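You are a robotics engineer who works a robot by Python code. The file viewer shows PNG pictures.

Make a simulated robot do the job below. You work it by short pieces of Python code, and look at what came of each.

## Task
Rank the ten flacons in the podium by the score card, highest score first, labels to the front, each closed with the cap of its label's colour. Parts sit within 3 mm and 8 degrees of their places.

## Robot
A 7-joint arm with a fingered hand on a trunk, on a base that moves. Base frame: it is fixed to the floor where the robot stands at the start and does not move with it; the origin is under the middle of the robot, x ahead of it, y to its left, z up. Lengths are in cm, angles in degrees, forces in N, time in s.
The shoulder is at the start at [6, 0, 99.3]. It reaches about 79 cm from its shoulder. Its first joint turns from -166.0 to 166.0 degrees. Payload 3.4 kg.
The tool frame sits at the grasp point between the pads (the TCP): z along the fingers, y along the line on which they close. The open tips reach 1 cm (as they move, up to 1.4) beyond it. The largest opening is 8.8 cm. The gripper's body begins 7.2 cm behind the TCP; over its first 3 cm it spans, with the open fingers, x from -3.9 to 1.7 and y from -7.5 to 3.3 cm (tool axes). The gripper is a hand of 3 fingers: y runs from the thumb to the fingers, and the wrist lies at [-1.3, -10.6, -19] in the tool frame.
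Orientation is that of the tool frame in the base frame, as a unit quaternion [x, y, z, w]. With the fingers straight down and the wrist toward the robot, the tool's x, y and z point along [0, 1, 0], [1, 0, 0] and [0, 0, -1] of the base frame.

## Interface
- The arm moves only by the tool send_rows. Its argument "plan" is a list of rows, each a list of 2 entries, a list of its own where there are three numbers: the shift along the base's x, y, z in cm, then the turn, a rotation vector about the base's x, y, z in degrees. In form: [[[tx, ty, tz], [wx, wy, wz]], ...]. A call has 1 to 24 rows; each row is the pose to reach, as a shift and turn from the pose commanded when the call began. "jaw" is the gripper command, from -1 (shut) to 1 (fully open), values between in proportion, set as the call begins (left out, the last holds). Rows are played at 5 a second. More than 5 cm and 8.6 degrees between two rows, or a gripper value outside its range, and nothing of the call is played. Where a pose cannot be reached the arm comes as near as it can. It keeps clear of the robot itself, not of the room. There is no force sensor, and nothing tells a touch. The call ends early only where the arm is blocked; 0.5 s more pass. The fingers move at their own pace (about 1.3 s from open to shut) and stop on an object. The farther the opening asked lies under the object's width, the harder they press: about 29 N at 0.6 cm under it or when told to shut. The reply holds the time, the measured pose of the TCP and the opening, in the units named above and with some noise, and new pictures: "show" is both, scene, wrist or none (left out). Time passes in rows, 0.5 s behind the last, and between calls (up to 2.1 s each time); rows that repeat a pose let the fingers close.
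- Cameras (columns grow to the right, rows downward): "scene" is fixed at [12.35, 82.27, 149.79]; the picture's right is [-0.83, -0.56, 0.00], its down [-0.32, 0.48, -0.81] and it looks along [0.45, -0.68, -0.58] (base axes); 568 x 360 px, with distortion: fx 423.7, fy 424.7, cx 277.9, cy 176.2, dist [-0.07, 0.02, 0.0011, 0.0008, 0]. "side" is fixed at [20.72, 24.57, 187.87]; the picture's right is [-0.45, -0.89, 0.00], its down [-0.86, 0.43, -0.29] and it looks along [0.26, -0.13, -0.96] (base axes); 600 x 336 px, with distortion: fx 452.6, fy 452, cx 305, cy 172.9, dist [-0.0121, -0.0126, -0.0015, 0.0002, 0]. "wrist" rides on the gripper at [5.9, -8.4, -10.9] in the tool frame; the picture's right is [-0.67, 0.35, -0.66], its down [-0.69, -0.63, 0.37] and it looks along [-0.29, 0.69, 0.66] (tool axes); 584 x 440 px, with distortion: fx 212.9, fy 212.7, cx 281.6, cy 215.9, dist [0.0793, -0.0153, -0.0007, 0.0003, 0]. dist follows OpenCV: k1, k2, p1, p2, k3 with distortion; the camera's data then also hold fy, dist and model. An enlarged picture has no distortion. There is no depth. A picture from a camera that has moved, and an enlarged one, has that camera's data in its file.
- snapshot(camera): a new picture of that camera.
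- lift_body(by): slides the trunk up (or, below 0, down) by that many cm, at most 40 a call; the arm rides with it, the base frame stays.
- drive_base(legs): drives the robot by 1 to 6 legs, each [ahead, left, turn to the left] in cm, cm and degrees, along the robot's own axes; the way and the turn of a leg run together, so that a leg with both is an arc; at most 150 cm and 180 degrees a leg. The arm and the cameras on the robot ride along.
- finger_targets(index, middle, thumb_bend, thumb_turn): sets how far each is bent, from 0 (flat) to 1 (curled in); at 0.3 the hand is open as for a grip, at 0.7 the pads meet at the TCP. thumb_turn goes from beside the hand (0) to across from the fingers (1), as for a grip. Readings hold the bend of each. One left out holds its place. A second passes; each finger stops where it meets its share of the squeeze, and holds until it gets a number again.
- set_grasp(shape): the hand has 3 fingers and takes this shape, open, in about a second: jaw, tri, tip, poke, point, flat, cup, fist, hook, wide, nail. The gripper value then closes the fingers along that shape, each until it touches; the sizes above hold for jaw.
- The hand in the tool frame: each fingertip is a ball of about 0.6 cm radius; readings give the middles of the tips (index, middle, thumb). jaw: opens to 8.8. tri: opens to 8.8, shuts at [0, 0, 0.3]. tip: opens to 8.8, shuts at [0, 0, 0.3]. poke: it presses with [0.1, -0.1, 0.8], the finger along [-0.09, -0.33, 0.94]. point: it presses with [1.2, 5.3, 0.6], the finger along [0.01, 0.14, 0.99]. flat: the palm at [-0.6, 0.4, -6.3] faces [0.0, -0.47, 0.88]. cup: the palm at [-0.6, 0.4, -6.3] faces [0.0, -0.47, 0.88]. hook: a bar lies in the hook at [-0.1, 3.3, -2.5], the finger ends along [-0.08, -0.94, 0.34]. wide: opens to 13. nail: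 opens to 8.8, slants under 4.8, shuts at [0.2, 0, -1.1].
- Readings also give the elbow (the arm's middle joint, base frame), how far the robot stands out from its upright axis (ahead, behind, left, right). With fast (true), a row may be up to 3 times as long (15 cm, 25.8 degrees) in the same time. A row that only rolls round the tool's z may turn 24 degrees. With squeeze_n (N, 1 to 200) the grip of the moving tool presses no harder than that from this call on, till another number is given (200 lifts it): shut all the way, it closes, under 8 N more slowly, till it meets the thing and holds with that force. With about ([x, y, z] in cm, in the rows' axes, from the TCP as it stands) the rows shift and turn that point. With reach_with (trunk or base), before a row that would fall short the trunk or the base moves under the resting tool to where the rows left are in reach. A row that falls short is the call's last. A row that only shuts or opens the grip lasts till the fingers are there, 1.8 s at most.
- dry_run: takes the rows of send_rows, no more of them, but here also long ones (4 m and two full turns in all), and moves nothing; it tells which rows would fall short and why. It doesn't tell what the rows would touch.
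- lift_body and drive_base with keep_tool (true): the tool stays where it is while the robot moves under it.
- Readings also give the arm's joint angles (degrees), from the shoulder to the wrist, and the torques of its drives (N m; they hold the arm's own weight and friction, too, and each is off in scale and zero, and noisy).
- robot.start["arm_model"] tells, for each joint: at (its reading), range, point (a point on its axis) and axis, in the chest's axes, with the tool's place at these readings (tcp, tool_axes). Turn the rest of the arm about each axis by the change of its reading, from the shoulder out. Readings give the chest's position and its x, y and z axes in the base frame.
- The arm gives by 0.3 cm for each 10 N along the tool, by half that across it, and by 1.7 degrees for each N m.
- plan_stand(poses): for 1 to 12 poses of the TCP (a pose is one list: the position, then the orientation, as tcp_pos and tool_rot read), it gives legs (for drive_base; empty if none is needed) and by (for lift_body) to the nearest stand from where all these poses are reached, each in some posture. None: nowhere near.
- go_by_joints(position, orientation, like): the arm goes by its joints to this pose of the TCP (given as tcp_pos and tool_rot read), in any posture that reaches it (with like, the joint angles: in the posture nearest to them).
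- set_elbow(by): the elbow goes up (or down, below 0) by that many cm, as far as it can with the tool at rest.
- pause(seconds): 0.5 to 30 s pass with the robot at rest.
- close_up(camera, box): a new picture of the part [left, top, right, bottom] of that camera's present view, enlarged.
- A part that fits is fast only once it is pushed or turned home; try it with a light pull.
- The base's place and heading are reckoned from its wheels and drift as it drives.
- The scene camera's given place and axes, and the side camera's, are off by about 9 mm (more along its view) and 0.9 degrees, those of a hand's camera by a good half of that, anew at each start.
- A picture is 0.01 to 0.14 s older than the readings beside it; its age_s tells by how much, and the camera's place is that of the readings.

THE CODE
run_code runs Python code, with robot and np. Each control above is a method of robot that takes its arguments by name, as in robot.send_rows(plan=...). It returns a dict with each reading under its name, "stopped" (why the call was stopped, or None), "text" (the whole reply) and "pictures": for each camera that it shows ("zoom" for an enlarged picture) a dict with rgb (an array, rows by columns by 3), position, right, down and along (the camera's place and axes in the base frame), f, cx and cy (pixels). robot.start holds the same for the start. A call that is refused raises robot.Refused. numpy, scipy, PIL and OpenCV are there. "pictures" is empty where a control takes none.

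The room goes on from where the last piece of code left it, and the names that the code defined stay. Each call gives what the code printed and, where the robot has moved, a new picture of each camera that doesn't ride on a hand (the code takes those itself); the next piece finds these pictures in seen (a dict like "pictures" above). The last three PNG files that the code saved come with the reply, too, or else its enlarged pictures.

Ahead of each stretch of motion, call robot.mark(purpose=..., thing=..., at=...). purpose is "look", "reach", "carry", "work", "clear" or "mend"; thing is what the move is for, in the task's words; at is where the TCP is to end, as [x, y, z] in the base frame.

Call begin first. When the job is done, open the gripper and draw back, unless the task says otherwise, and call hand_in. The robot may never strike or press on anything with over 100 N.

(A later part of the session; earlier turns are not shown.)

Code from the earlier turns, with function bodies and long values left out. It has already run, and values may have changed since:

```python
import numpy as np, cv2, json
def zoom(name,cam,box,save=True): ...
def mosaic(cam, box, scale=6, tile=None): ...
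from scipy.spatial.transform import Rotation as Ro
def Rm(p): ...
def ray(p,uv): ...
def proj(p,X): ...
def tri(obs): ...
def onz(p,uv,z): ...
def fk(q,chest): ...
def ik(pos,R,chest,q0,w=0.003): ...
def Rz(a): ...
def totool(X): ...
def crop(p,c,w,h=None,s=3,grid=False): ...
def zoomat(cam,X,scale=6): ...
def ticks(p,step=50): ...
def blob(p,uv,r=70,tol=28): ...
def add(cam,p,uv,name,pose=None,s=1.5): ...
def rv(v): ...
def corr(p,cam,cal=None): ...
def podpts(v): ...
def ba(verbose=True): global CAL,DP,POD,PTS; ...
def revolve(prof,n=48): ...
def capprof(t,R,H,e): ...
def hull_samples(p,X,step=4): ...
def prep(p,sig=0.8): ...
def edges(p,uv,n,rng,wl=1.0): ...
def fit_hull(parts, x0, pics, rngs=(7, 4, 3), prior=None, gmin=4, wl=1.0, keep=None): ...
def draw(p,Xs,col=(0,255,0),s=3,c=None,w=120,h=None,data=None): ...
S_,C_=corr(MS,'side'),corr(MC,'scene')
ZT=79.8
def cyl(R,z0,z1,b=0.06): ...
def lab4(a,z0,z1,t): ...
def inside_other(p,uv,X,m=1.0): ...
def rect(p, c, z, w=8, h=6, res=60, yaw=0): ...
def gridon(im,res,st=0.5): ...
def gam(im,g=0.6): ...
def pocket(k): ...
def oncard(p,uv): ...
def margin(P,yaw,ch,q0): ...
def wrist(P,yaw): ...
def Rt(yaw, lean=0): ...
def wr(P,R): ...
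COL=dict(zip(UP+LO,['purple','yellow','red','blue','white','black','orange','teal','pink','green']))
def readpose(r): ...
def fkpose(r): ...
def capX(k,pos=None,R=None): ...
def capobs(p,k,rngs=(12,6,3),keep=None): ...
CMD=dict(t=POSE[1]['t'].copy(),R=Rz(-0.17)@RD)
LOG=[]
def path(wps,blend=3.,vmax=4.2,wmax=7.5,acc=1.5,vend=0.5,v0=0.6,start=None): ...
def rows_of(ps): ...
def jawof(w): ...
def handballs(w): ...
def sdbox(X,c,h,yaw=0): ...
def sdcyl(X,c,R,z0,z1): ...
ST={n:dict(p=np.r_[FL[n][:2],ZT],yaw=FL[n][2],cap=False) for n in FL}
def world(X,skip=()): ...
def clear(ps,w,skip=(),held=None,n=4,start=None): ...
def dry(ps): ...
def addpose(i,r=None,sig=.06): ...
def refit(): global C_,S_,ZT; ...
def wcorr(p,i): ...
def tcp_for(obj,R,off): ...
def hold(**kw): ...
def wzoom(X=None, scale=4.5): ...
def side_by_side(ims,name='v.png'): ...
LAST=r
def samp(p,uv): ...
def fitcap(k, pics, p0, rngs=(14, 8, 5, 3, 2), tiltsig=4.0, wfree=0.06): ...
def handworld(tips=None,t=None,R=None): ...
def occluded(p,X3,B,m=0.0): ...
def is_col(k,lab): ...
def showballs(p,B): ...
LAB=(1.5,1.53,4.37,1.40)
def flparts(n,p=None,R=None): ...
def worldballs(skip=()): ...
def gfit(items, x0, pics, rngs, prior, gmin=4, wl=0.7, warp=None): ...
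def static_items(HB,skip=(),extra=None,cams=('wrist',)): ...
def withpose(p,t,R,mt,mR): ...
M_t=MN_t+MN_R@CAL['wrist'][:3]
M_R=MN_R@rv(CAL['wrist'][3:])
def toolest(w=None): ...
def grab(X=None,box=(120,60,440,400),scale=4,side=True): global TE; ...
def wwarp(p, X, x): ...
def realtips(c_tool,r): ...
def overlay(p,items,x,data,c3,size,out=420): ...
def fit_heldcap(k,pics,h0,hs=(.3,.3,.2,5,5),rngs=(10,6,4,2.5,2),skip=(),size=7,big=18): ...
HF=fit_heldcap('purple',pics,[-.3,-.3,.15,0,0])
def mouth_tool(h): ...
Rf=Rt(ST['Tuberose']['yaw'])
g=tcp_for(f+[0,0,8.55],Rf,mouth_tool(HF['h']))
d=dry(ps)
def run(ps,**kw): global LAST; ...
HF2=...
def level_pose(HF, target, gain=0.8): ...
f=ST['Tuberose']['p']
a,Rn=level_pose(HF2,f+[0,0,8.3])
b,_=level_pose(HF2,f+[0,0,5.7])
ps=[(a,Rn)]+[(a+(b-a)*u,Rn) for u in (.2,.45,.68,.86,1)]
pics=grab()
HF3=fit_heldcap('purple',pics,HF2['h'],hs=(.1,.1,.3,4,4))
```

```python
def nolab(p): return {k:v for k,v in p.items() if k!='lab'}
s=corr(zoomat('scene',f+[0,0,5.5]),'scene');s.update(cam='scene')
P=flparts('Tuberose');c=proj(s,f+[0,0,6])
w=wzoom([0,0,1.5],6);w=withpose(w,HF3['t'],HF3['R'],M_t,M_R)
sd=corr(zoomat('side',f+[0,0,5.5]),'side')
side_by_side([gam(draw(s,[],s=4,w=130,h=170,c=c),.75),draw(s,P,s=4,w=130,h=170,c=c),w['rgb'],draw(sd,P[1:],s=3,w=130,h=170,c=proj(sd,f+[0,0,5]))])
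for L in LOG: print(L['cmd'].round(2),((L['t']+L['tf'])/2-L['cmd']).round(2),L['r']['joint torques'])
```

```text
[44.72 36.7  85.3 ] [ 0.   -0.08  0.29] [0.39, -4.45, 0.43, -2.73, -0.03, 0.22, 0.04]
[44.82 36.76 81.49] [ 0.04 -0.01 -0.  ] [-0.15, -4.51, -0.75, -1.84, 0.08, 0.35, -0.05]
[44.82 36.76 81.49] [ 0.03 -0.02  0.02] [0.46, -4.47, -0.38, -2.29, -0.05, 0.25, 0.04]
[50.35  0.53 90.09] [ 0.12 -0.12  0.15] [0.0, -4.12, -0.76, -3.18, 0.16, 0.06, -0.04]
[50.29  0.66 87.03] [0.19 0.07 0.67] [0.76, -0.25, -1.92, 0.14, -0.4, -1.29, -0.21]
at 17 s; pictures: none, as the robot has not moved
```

View /workdir/runs/start0/v.png

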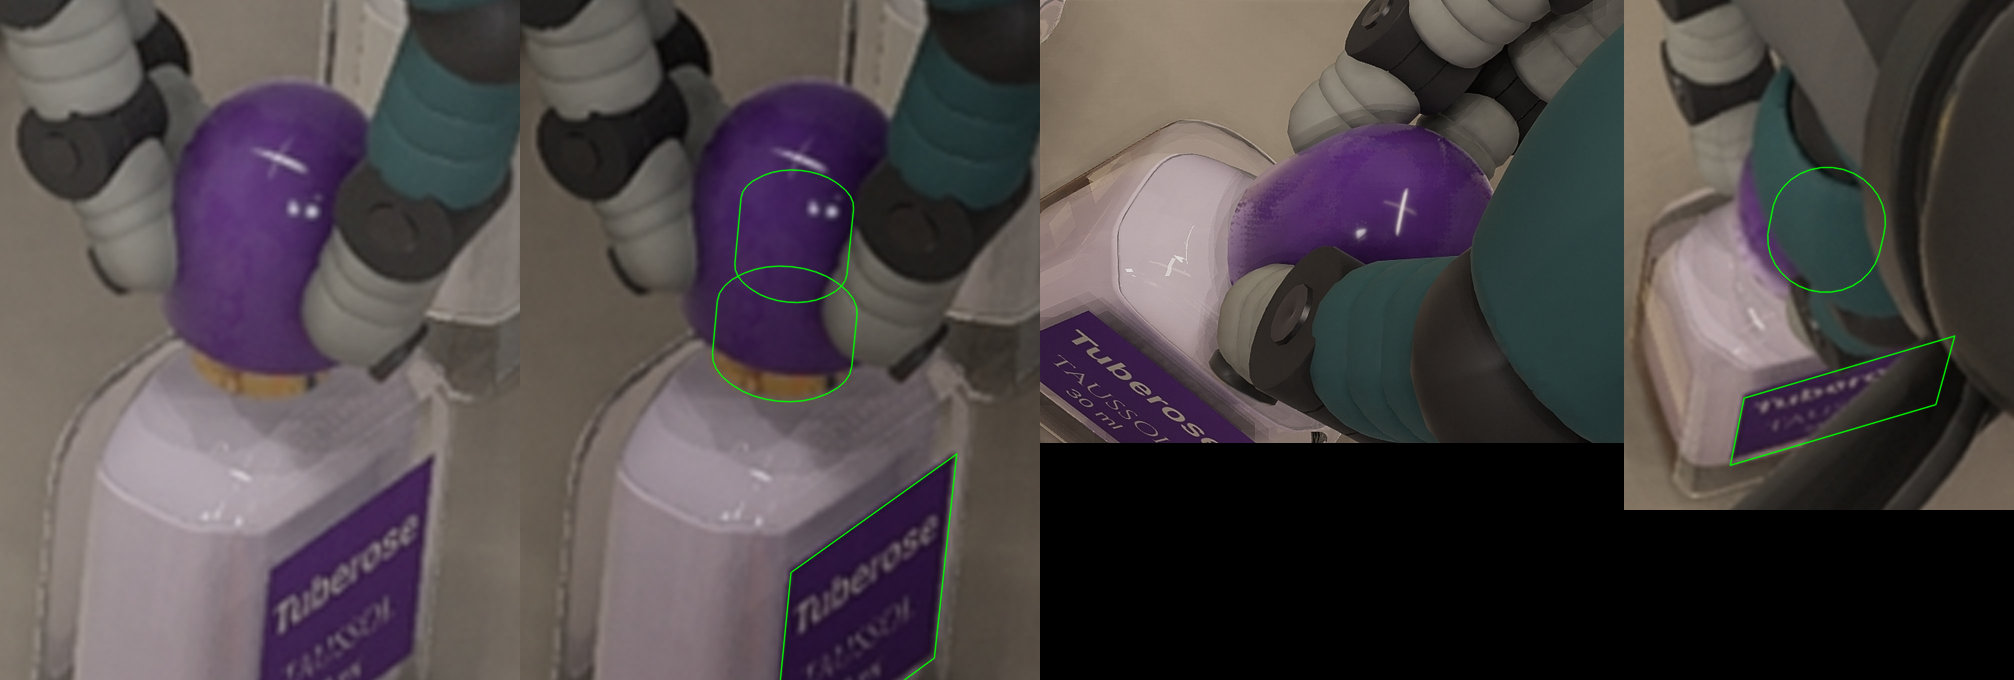

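```python
def fit_pair(k,n,pics,h0,hs=(.2,.2,.2,4,4),rngs=(10,6,4,2.5,2),size=7,big=18,fs=(.15,.15,1.5),tilt=False,show=True):
    # held cap and its flacon (x, y, turn; tilt if asked) fitted together
    t,R=TE;h0=np.array(h0,float);HB=handworld(realtips(h0,1.21),t,R);X0=capX(k,np.zeros(3))-[0,0,1.3];F=np.diag([1,-1,-1.])
    def cappose(x):
        Rw=rv(x[3:6])@R;Rc=Rw@rv([x[9],x[10],0])@F;return t+x[:3]+Rw@x[6:9],Rc
    def X(x):
        c,Rc=cappose(x);return X0@Rc.T+c
    s=ST[n]
    def fpose(x): return s['p']+[x[11],x[12],0],rv([x[14],x[15],0])@Rz(s['yaw']+x[13])
    WB=np.vstack([HB,worldballs((k,n))]);c=t+R@h0[:3];CB=np.array([[*(c+[0,0,z]),1.25] for z in (-.6,0,.7)])
    items=[dict(X=X,keep=lambda p,X3,uv,ins,x:is_col(k,ins)&~occluded(p,X3,WB,0.03),name='held')]
    P0=flparts(n,np.zeros(3),np.eye(3));z0=s['p'][2];nf=Rz(s['yaw'])@[-1,0,0]
    def FX(i): return lambda x:P0[i]@fpose(x)[1].T+fpose(x)[0]
    def free(p,X3,x): return ~occluded(p,X3,WB,.1)&~inside_other(p,proj(p,X3),X(x),3)
    items.append(dict(X=FX(0),keep=lambda p,X3,uv,ins,x:free(p,X3,x)&(X3[:,2]>z0+7.0)&~inside_other(p,proj(p,X3),FX(1)(x),3),name='noz',step=.6))
    items.append(dict(X=FX(1),keep=lambda p,X3,uv,ins,x:free(p,X3,x)&(X3[:,2]<z0+6.4)&~inside_other(p,proj(p,X3),FX(0)(x),3),name='col',step=.6))
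    if n!='Gardenia': items.append(dict(X=FX(2),keep=lambda p,X3,uv,ins,x:free(p,X3,x)&(((p['position']-X3)@nf)/np.linalg.norm(p['position']-X3,axis=1)>0.15),name='lab',step=1.5,cams=('wrist','scene')))
    items+=static_items(HB,(k,n),extra=np.vstack([CB,[[*(s['p']+[0,0,z]),2.2] for z in (2,4)]]))
    x0=np.r_[np.zeros(6),h0,np.zeros(5)]
    x,m,data,sd=gfit(items,x0,pics,rngs,lambda x:(x-x0)/np.r_[[.06]*3,[.1]*3,hs,fs,[2 if tilt else .02]*2]*0.7,warp=wwarp)
    c,Rc=cappose(x);ax=Rc[:,2];mouth=c-1.3*ax;fp,fR=fpose(x);top=fp+fR@[0,0,6.5]
    print('tool-cmd',(t+x[:3]-CMD['t']).round(2),x[3:6].round(2),'| in hand',x[6:11].round(2),'| flacon moved',x[11:].round(2),'med',round(m,2),'\n   mouth - collar top',(mouth-top).round(2),'axis',np.degrees(ax[:2]).round(1),'pts',[(d[0]['cam'][:2],items[d[1]]['name'],len(d[2])) for d in data if d[1]<4])
    if show: side_by_side([overlay(p,items,x,data,c-[0,0,1.5],size,480) for p in pics]+[overlay(pics[0],items,x,data,c,big,480)])
    return dict(h=x[6:11],mouth=mouth,ax=ax,t=t+x[:3],R=rv(x[3:6])@R,fp=fp,fR=fR,top=top,yaw=s['yaw']+x[13])
H3=fit_pair('purple','Tuberose',pics,HF3['h'],tilt=True,show=False)
robot.mark(purpose='mend',thing='purple cap caught on the collar',at=(CMD['t']+[0,0,.8]).round(2).tolist())
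r=run([(CMD['t']+[0,0,.4],CMD['R']),(CMD['t']+[0,0,.8],CMD['R'])])
pics=grab()
H4=fit_pair('purple','Tuberose',pics,HF3['h'],tilt=True)
```

```text
tool-cmd [0.21 0.11 0.73] [0.17 0.01 0.04] | in hand [-0.39 -0.51 -0.24 -6.09 -8.3 ] | flacon moved [ 0.05 -0.02 -0.01  0.33 -0.12] med 0.28 
   mouth - collar top [-0.15  0.08  0.1 ] axis [-3.6  6.7] pts [('wr', 'held', 57), ('wr', 'lab', 58), ('sc', 'held', 51), ('sc', 'col', 23), ('sc', 'lab', 55), ('si', 'held', 20)]
  + {"joints allow a turn about the tool's z of": [360.0, -200.0]}
2 rows t 18.1 cmd [50.29  0.66 87.83] read-cmd [ 0.17 -0.14  0.15] fk-cmd [ 0.16 -0.11 -0.01] rot [-0.13 -0.06  0.19] w 1.11 tips [[0.4, 0.7, 0.3], [-1.0, 1.08, 0.33], [-0.07, -1.8, 0.28]] 
   q [11.7, 17.2, -22.4, 134.0, 99.0, 20.8, -114.5] tau [0.35, -3.97, -1.37, -3.08, 0.02, -0.15, -0.02] cz 108.1
tool-cmd [ 0.19 -0.07  0.12] [0.12 0.05 0.09] | in hand [-0.46 -0.45 -0.09 -6.48 -7.68] | flacon moved [ 0.08 -0.25 -1.71  0.17 -0.22] med 0.28 
   mouth - collar top [-0.14  0.07  0.14] axis [-3.7  6.1] pts [('wr', 'held', 57), ('wr', 'lab', 59), ('sc', 'held', 51), ('sc', 'col', 25), ('sc', 'lab', 55), ('si', 'held', 20)]
at 18 s; pictures: scene, side, v.png
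```

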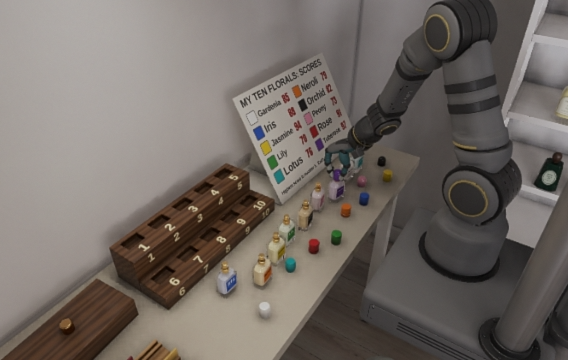

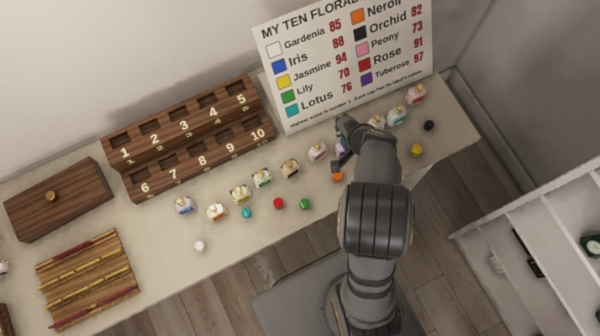

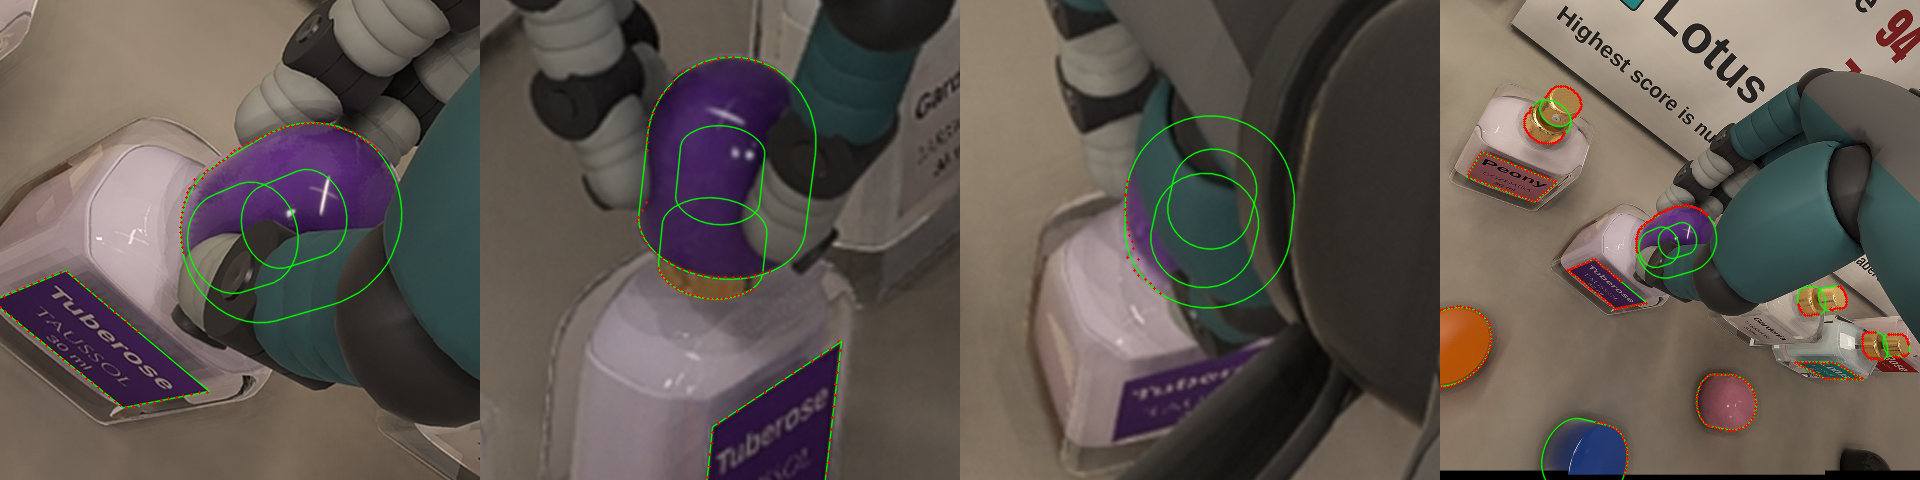

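```python
def fit_pair(k,n,pics,h0,hs=(.2,.2,.2,4,4),rngs=(10,6,4,2.5,2),size=7,big=18,fs=(.15,.15,1.5),tilt=False,show=True):
    t,R=TE;h0=np.array(h0,float);HB=handworld(realtips(h0,1.21),t,R);X0=capX(k,np.zeros(3))-[0,0,1.3];F=np.diag([1,-1,-1.])
    def cappose(x):
        Rw=rv(x[3:6])@R;Rc=Rw@rv([x[9],x[10],0])@F;return t+x[:3]+Rw@x[6:9],Rc
    def X(x):
        c,Rc=cappose(x);return X0@Rc.T+c
    s=ST[n]
    def fpose(x): return s['p']+[x[11],x[12],x[16]],rv([x[14],x[15],0])@Rz(s['yaw']+x[13])
    WB=np.vstack([HB,worldballs((k,n))]);c=t+R@h0[:3];CB=np.array([[*(c+[0,0,z]),1.25] for z in (-.6,0,.7)])
    items=[dict(X=X,keep=lambda p,X3,uv,ins,x:is_col(k,ins)&~occluded(p,X3,WB,0.03),name='held')]
    P0=flparts(n,np.zeros(3),np.eye(3));z0=s['p'][2];nf=Rz(s['yaw'])@[-1,0,0]
    def FX(i): return lambda x:P0[i]@fpose(x)[1].T+fpose(x)[0]
    def free(p,X3,x): return ~occluded(p,X3,WB,.1)&~inside_other(p,proj(p,X3),X(x),3)
    items.append(dict(X=FX(0),keep=lambda p,X3,uv,ins,x:free(p,X3,x)&(X3[:,2]>z0+7.0)&~inside_other(p,proj(p,X3),FX(1)(x),3),name='noz',step=.6))
    items.append(dict(X=FX(1),keep=lambda p,X3,uv,ins,x:free(p,X3,x)&(X3[:,2]<z0+6.4)&~inside_other(p,proj(p,X3),FX(0)(x),3),name='col',step=.6))
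    items.append(dict(X=FX(2),keep=lambda p,X3,uv,ins,x:free(p,X3,x)&(((p['position']-X3)@nf)/np.linalg.norm(p['position']-X3,axis=1)>0.15),name='lab',step=1.5,cams=() if n=='Gardenia' else ('wrist','scene')))
    items+=static_items(HB,(k,n),extra=np.vstack([CB,[[*(s['p']+[0,0,z]),2.2] for z in (2,4)]]))
    x0=np.r_[np.zeros(6),h0,np.zeros(6)]
    x,m,data,sd=gfit(items,x0,pics,rngs,lambda x:(x-x0)/np.r_[[.06]*3,[.1]*3,hs,fs,[2 if tilt else .02]*2,.3 if tilt else .005]*0.7,warp=wwarp)
    c,Rc=cappose(x);ax=Rc[:,2];mouth=c-1.3*ax;fp,fR=fpose(x);top=fp+fR@[0,0,6.5]
    print('tool-cmd',(t+x[:3]-CMD['t']).round(2),x[3:6].round(2),'| in hand',x[6:11].round(2),'| flacon moved xy',x[11:13].round(2),'z',x[16].round(2),'turn',x[13].round(1),'tilt',x[14:16].round(1),'med',round(m,2),'\n   mouth - collar top',(mouth-top).round(2),'axis',np.degrees(ax[:2]).round(1),'pts',[(d[0]['cam'][:2],items[d[1]]['name'],len(d[2])) for d in data if d[1]<4])
    if show: side_by_side([overlay(p,items,x,data,c-[0,0,1.5],size,480) for p in pics]+[overlay(pics[0],items,x,data,c,big,480)])
    return dict(h=x[6:11],mouth=mouth,ax=ax,t=t+x[:3],R=rv(x[3:6])@R,fp=fp,fR=fR,top=top,yaw=s['yaw']+x[13])
H4=fit_pair('purple','Tuberose',pics,H4['h'],tilt=True,show=False)
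s=corr(zoomat('scene',f+[0,0,3.5]),'scene');c=proj(s,f+[0,0,4]);c0_=proj(C_,f+[0,0,4])
a=crop(s,c,150,260,3)['rgb'];b=crop(nolab(C_),c0_,150*C_['f']/s['f'],260*C_['f']/s['f'],3*s['f']/C_['f'])['rgb']
side_by_side([a,b],'v2.png')
```

```text
tool-cmd [ 0.19 -0.07  0.12] [0.12 0.04 0.09] | in hand [-0.46 -0.45 -0.09 -6.49 -7.65] | flacon moved xy [ 0.07 -0.25] z 0.03 turn -1.7 tilt [-0.2 -0.3] med 0.28 
   mouth - collar top [-0.12  0.03  0.11] axis [-3.7  6. ] pts [('wr', 'held', 57), ('wr', 'lab', 62), ('sc', 'held', 51), ('sc', 'col', 25), ('sc', 'lab', 55), ('si', 'held', 20)]
at 18 s; pictures: v2.png
```

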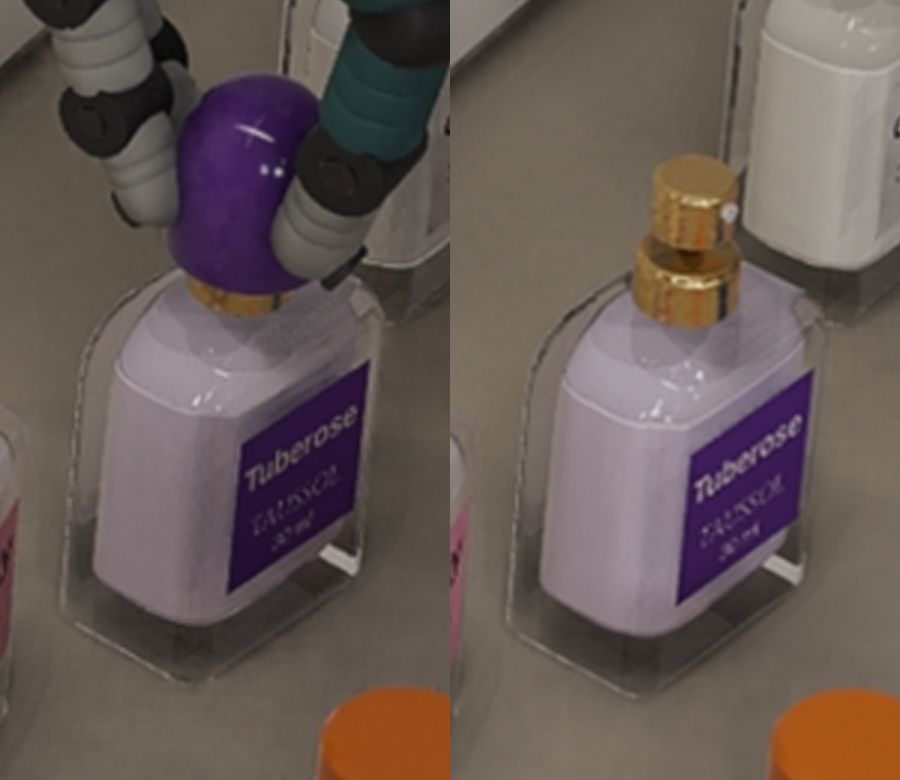

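```python
def upd(n,H): ST[n]['p']=np.r_[H['fp'][:2],ZT];ST[n]['yaw']=H['yaw']
upd('Tuberose',H4);f=ST['Tuberose']['p']
b,Rn=level_pose(H4,f+[0,0,6.85],gain=0.95)
a,Ra=level_pose(H4,(f+[0,0,6.85]+H4['mouth'])/2+[0,0,.08],gain=0.45)
robot.mark(purpose='mend',thing='purple cap caught on the collar',at=b.round(2).tolist())
r=run([(a,Ra),(b,Rn)])
pics=grab()
H5=fit_pair('purple','Tuberose',pics,H4['h'],tilt=True)
```

```text
+ {"joints allow a turn about the tool's z of": [20.0, -190.0]}
2 rows t 19.3 cmd [50.52  0.49 88.06] read-cmd [ 0.04 -0.03  0.11] fk-cmd [ 0.14 -0.15 -0.04] rot [ 0.12 -0.09  0.16] w 1.09 tips [[0.32, 0.81, 0.25], [-1.0, 1.08, 0.33], [-0.1, -1.7, 0.27]] 
   q [12.4, 20.0, -24.2, 128.3, 77.9, 26.5, -91.6] tau [-0.07, -5.03, -1.55, -3.5, 0.08, 0.12, 0.03] cz 108.11
tool-cmd [ 0.17 -0.1   0.08] [ 0.17 -0.02  0.02] | in hand [-0.49 -0.41 -0.04 -5.4  -6.83] | flacon moved xy [0.01 0.  ] z 0.03 turn -0.1 tilt [-0.1 -0.3] med 0.29 
   mouth - collar top [ 0.02 -0.05  0.22] axis [ 0.7 -1. ] pts [('wr', 'held', 56), ('wr', 'lab', 57), ('sc', 'held', 52), ('sc', 'col', 34), ('sc', 'lab', 55), ('si', 'held', 28)]
at 19 s; pictures: scene, side, v.png
```

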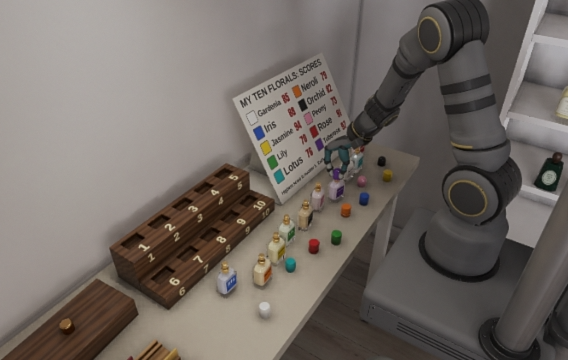

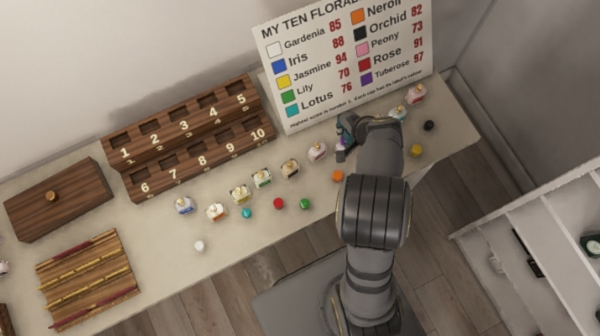

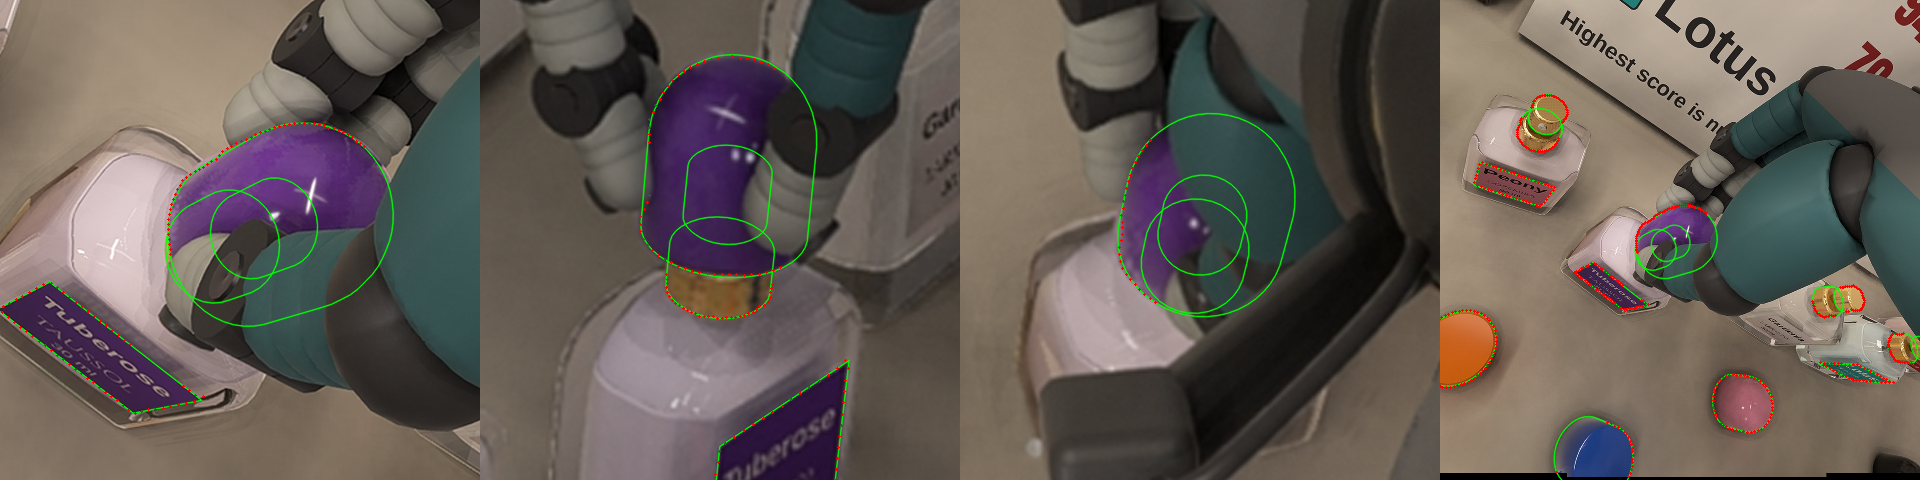

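```python
upd('Tuberose',H5)
robot.mark(purpose='work',thing='purple cap onto the Tuberose flacon',at=(CMD['t']+[0,0,-1.3]).round(2).tolist())
t0=CMD['t'].copy()
r=run([(t0+[-.02,.04,-.25],CMD['R']),(t0+[-.02,.04,-.6],CMD['R'])])
pics=grab()
H6=fit_pair('purple','Tuberose',pics,H5['h'],tilt=True)
```

```text
+ {"joints allow a turn about the tool's z of": [20.0, -190.0]}
2 rows t 20.1 cmd [50.5   0.53 87.46] read-cmd [-0.06  0.05  0.08] fk-cmd [ 0.03 -0.02 -0.1 ] rot [ 0.12 -0.03  0.24] w 1.09 tips [[0.32, 0.81, 0.25], [-1.0, 1.08, 0.33], [-0.1, -1.7, 0.27]] 
   q [13.0, 20.9, -23.4, 128.7, 80.6, 26.2, -94.4] tau [0.4, -4.51, -0.79, -2.85, 0.17, 0.07, -0.03] cz 108.11
tool-cmd [0.08 0.   0.05] [ 0.07 -0.02  0.04] | in hand [-0.49 -0.44 -0.09 -5.33 -7.34] | flacon moved xy [-0.04  0.07] z 0.07 turn 0.1 tilt [-0.2 -0.5] med 0.31 
   mouth - collar top [-0.06 -0.   -0.4 ] axis [ 0.8 -0.5] pts [('wr', 'held', 56), ('wr', 'lab', 51), ('sc', 'held', 53), ('sc', 'lab', 55), ('si', 'held', 29)]
at 20 s; pictures: scene, side, v.png
```

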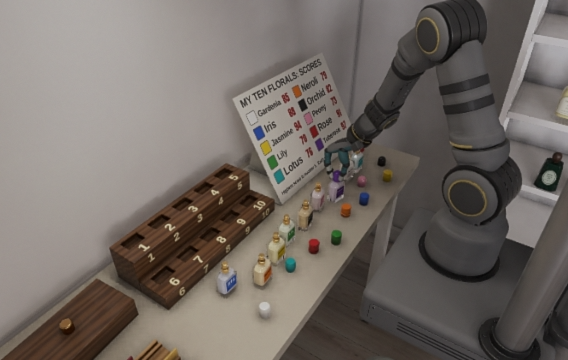

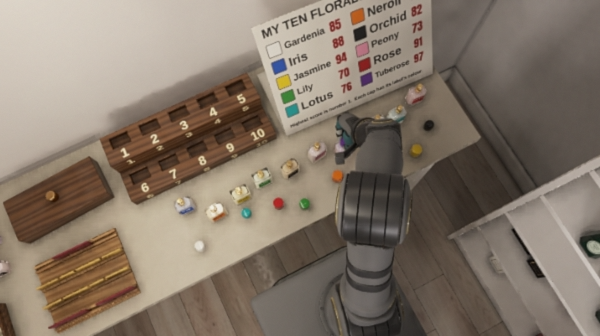

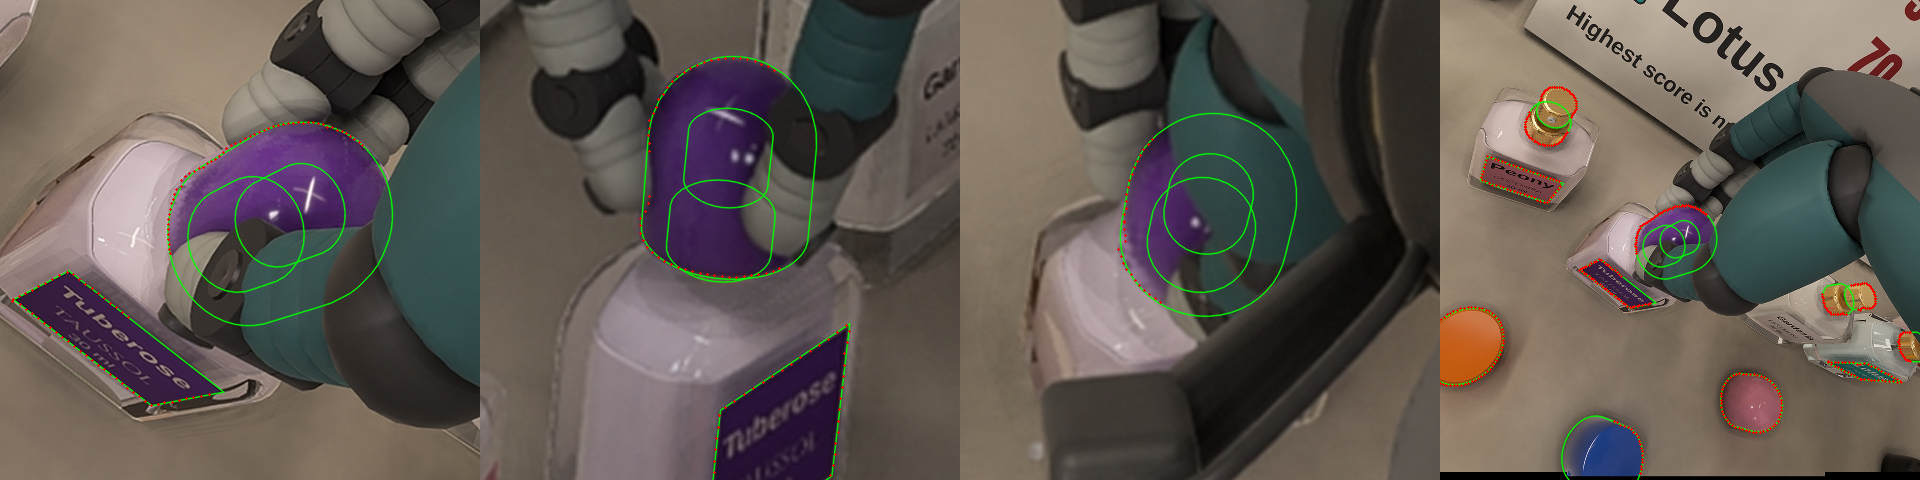

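```python
def jac(q):
    p0=fk(q,np.zeros(3))[0];J=[]
    for i in range(7):
        d=np.array(q,float);d[i]+=.01;J.append((fk(d,np.zeros(3))[0]-p0)/np.radians(.01)/100)
    return np.array(J)
def force(r,r0):
    J=jac(r['joint angles'])[:,2];dt=np.array(r['joint torques'])-r0['joint torques'];w=np.array([1,1,1,1,3,3,3.])
    return round(float(-(J*w*w)@dt/((J*w)@(J*w))),1)
r0=LAST;print('check on earlier jam',force(LOG[4]['r'],LOG[5]['r']))
t0=CMD['t'].copy()
r=run([(t0+[0,0,-.4],CMD['R']),(t0+[0,0,-.8],CMD['R'])]);print('F',force(r,r0))
pics=grab()
H7=fit_pair('purple','Tuberose',pics,H6['h'],tilt=False)
```

```text
check on earlier jam 11.8
  + {"joints allow a turn about the tool's z of": [20.0, -190.0]}
2 rows t 21.1 cmd [50.5   0.53 86.66] read-cmd [0.14 0.05 0.29] fk-cmd [ 0.28 -0.03  0.46] rot [-0.01 -0.33  0.13] w 1.25 tips [[0.43, 0.66, 0.28], [-0.88, 1.11, 0.22], [-0.18, -1.75, 0.3]] 
   q [13.5, 21.9, -22.6, 128.5, 83.2, 25.9, -96.7] tau [0.19, -2.02, -0.84, -0.64, -0.37, -0.25, -0.12] cz 108.3
F 7.6
tool-cmd [0.19 0.08 0.4 ] [ 0.11 -0.   -0.04] | in hand [ -0.45  -0.56  -0.24  -4.82 -12.88] | flacon moved xy [-0.04  0.13] z 0.0 turn 0.3 tilt [-0. -0.] med 0.32 
   mouth - collar top [-0.13 -0.05 -0.61] axis [2. 5.] pts [('wr', 'held', 54), ('wr', 'lab', 52), ('sc', 'held', 56), ('sc', 'lab', 55), ('si', 'held', 27)]
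at 21 s; pictures: scene, side, v.png
```

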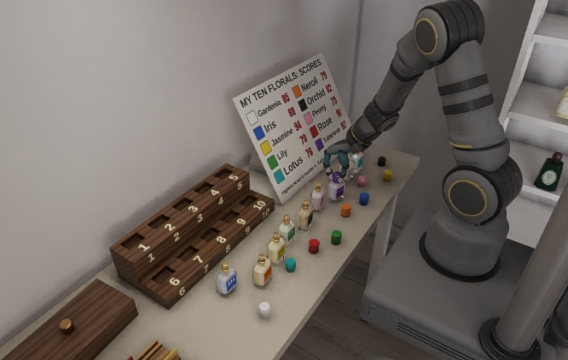

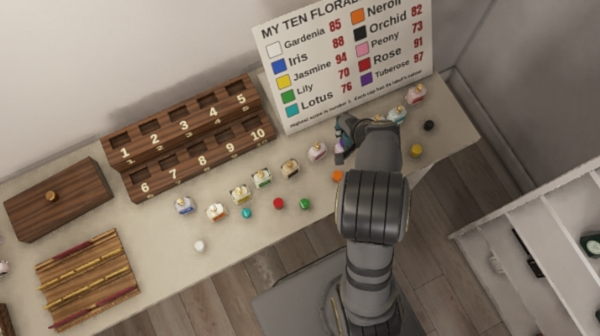

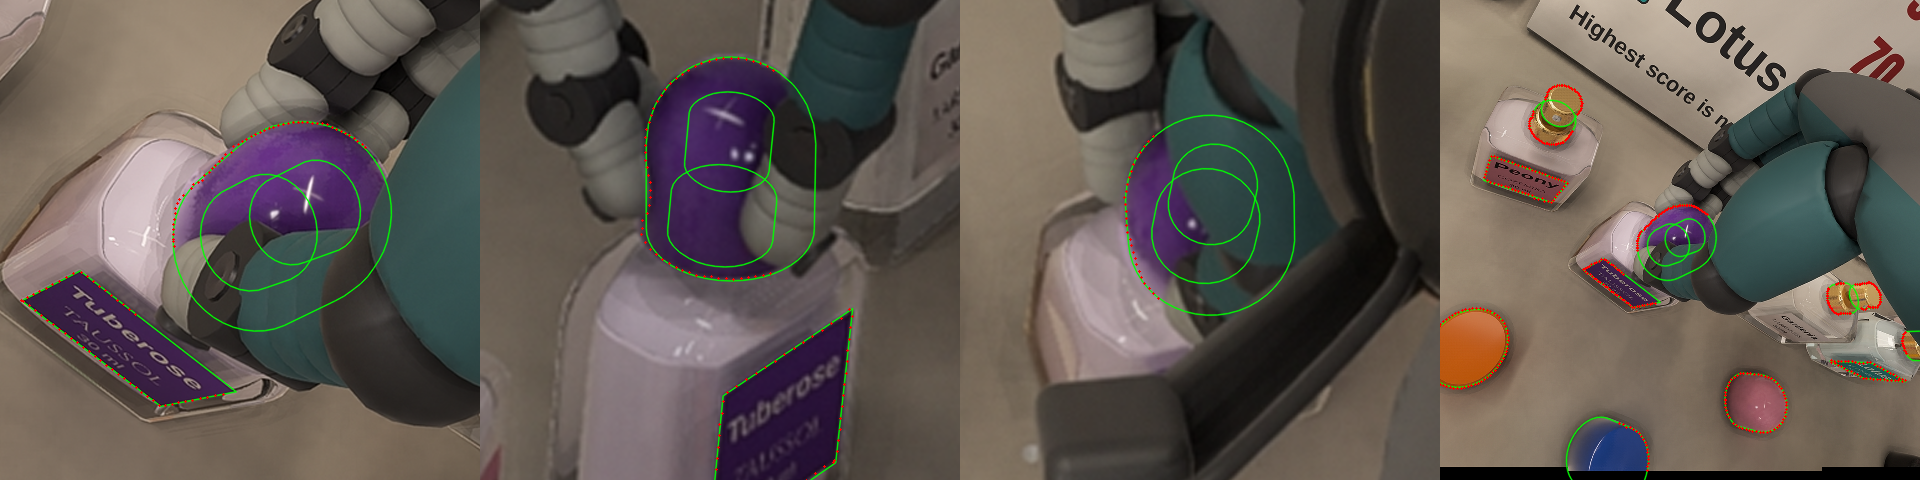

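```python
b,Rn=level_pose(H7,H7['top']+[0,0,-.61-.4],gain=0.7)
a,Ra=level_pose(H7,H7['top']+[-.03,0,-.61-.1],gain=0.5)
print((b-CMD['t']).round(2))
r=run([(a,Ra),(b,Rn)],jaw=-1,squeeze_n=28);print('F',force(r,r0))
pics=grab()
H8=fit_pair('purple','Tuberose',pics,H7['h'],tilt=False)
```

```text
[ 0.1  -0.02 -0.36]
  + {"joints allow a turn about the tool's z of": [20.0, -190.0]}
2 rows t 22.2 cmd [50.6   0.51 86.3 ] read-cmd [ 0.08 -0.02  0.17] fk-cmd [0.18 0.03 0.09] rot [-0.04  0.13  0.05] w 0.0 tips [[0.51, -0.02, 0.17], [-0.94, 0.47, 0.32], [-0.14, -0.2, 0.1]] 
   q [16.1, 24.4, -22.2, 127.4, 85.2, 30.4, -98.5] tau [0.23, -4.85, -1.41, -3.13, 0.14, 0.17, -0.01] cz 108.23
F -1.0
tool-cmd [0.16 0.04 0.09] [-0.07 -0.11 -0.09] | in hand [ -0.16  -0.54  -0.27   6.34 -10.51] | flacon moved xy [ 0.09 -0.1 ] z 0.0 turn 2.4 tilt [0. 0.] med 0.36 
   mouth - collar top [-0.33  0.55 -1.21] axis [11.4 -2.3] pts [('wr', 'held', 7), ('wr', 'lab', 9), ('sc', 'held', 6), ('sc', 'lab', 15), ('si', 'held', 5)]
at 22 s; pictures: scene, side, v.png
```

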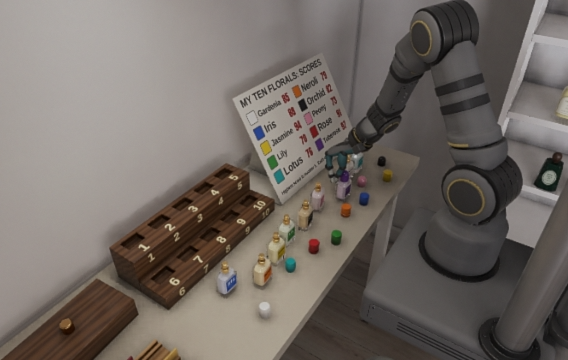

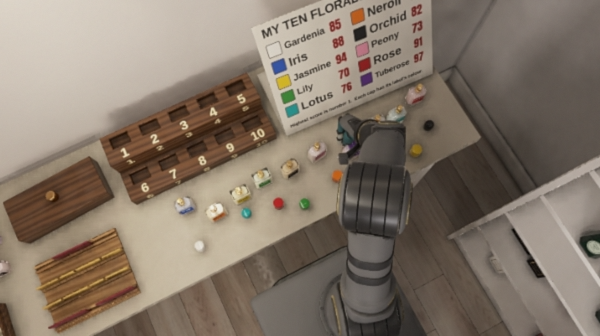

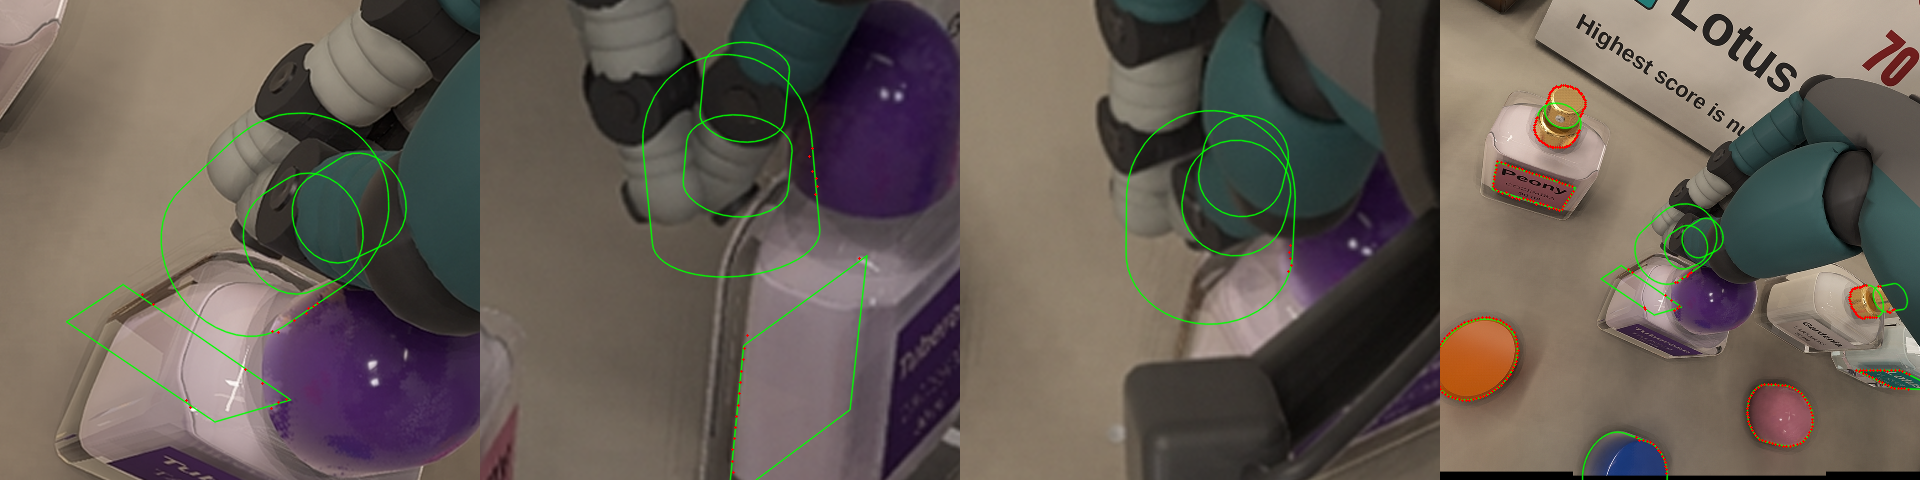

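```python
pics=grab(X=f+[-1,-2,5],box=(120,100,440,440))
side_by_side([cv2.resize(pics[0]['rgb'],None,fx=.5,fy=.5,interpolation=cv2.INTER_AREA),crop(nolab(pics[1]),(284,178),330,340,2)['rgb'],crop(nolab(pics[2]),(300,166),300,330,2)['rgb']],'v2.png')
print(LAST['text'])
```

```text
time_s: 22.2
tcp_pos: [50.68, 0.49, 86.47]
tool_rot: [0.76, 0.642, 0.042, -0.098]
width: 0.0
shape: jaw
bend: [0.71, 0.7, 0.72, 1.0]
fingertips: [[0.51, -0.02, 0.17], [-0.94, 0.47, 0.32], [-0.14, -0.2, 0.1]]
joint angles: [16.1, 24.4, -22.2, 127.4, 85.2, 30.4, -98.5]
joint torques: [0.23, -4.85, -1.41, -3.13, 0.14, 0.17, -0.01]
elbow: [28.83, 11.04, 130.35]
joints allow a turn about the tool's z of: [20.0, -190.0]
trunk travel left (down, up): [-55.6, 3.4]
robot x, y, heading: [10.05, 16.07, -0.2]
stands out: [44.6, 25.8, 26.0, 26.1]
chest position: [10.16, 16.38, 108.23]
chest axes: [[1.0, -0.0034, 0.0003], [0.0034, 1.0, -0.0002], [-0.0003, 0.0002, 1.0]]
at 22 s; pictures: v2.png
```

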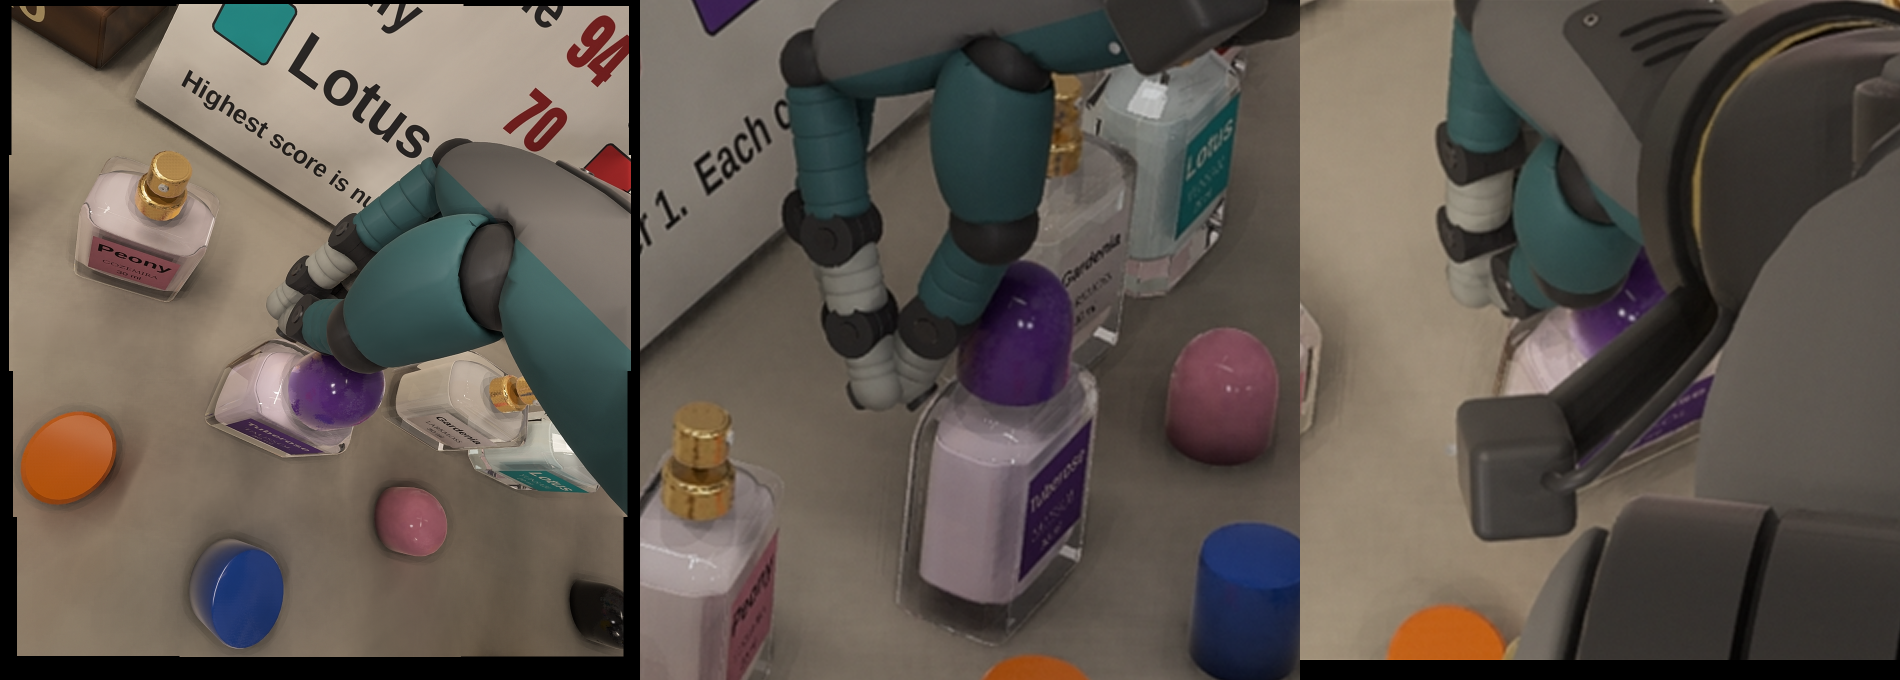

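```python
def fit_fl(n,pics,p0,R0,zc=5.85,ps=(.3,.3,.2,2,2,3),cs=(.05,.05,.2,2,2),rngs=(10,6,4,2.5,2),size=11,big=22,show=True,tips=None,extra_items=None,out=480,lab=True):
    # flacon with its cap on: pose, and the cap's seat on it
    k=COL[n];t,R=TE;HB=handworld(tips,t,R);X0=capX(k,np.zeros(3));L0=lab4(*LAB);p0=np.array(p0,float)
    def fpose(x):
        dR=rv(x[9:12]);return p0+x[6:9]+R0@[0,0,4]-dR@R0@[0,0,4],dR@R0
    def XC(x):
        p,Rf=fpose(x);return (X0@rv([x[15],x[16],0]).T+[x[12],x[13],zc+x[14]])@Rf.T+p
    def XL(x):
        p,Rf=fpose(x);return L0@Rf.T+p
    WB=np.vstack([HB,worldballs((k,n))]);nf=R0@[-1,0,0]
    items=[dict(X=XC,keep=lambda p,X3,uv,ins,x:is_col(k,ins)&~occluded(p,X3,WB,0.05),name='cap'),
           dict(X=XL,keep=lambda p,X3,uv,ins,x:~occluded(p,X3,WB,.1)&~inside_other(p,proj(p,X3),XC(x),3)&(((p['position']-X3)@nf)/np.linalg.norm(p['position']-X3,axis=1)>0.12),name='lab',cams=('wrist','scene','side') if lab else ())]
    FB=np.array([[*(p0+R0@[0,y,z]),1.5] for y in (-.9,.9) for z in (1.2,2.7,4.2)]+[[*(p0+R0@[0,0,z]),1.3] for z in (6.5,7.6)])
    if extra_items: items+=extra_items(HB,FB)
    items+=static_items(HB,(k,n),extra=FB)
    x0=np.zeros(17)
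    x,m,data,sd=gfit(items,x0,pics,rngs,lambda x:x/np.r_[[.06]*3,[.1]*3,ps,cs]*0.7,warp=wwarp)
    p,Rf=fpose(x);yaw=np.degrees(np.arctan2(Rf[1,0],Rf[0,0]));tt,RR=t+x[:3],rv(x[3:6])@R
    print('tool-cmd',(tt-CMD['t']).round(2),x[3:6].round(2),'| flacon',p.round(2),'yaw',round(yaw,1),'lean',np.degrees(Rf[:2,2]).round(1),'sd',sd[6:12].round(2),'\n   cap off',x[12:14].round(2),'mouth z',round(zc+x[14],2),'tilt',x[15:].round(1),'med',round(m,2),'pts',[(d[0]['cam'][:2],items[d[1]]['name'],len(d[2])) for d in data if d[1]<2],'static',sum(len(d[2]) for d in data if d[1]>=2))
    if show: side_by_side([overlay(q,items,x,data,p+[0,0,4],size,out) for q in pics]+[overlay(pics[0],items,x,data,p+[0,0,4],big,out)])
    return dict(p=p,R=Rf,yaw=yaw,zc=zc+x[14],t=tt,Rt=RR,x=x)
q=crop(nolab(pics[1]),(284,178),330,340,2)
cs_=[onz(q,(u-640,v),ZT+z) for u,v,z in [(1028,468,4.37),(1093,418,4.37),(1081,528,1.53),(1019,582,1.53)]];print(np.round(cs_,2))
d=(cs_[0]+cs_[3]-cs_[1]-cs_[2])/2;yw=np.degrees(np.arctan2(-d[0],d[1]));p0=np.mean(cs_,0)+Rz(yw)@[1.4,0,0];p0[2]=ZT;print(p0,yw)
G=fit_fl('Tuberose',pics,p0,Rz(yw),rngs=(16,10,6,4,2.5,2))
```

```text
[[47.68 -0.29 84.48]
 [47.32 -2.77 84.48]
 [47.17 -2.5  81.64]
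 [47.44  0.05 81.64]]
[48.79142838 -1.55225388 80.10700216] -7.19533036063058
tool-cmd [0.15 0.04 0.1 ] [0.04 0.06 0.01] | flacon [48.81 -1.38 80.13] yaw -1.3 lean [-0.2  0.3] sd [0.01 0.02 0.03 0.51 0.12 0.15] 
   cap off [-0.   -0.02] mouth z 5.84 tilt [-1.4 -1.1] med 0.3 pts [('wr', 'cap', 85), ('wr', 'lab', 108), ('sc', 'cap', 56), ('sc', 'lab', 77), ('si', 'cap', 9), ('si', 'lab', 55)] static 390
at 22 s; pictures: v.png
```

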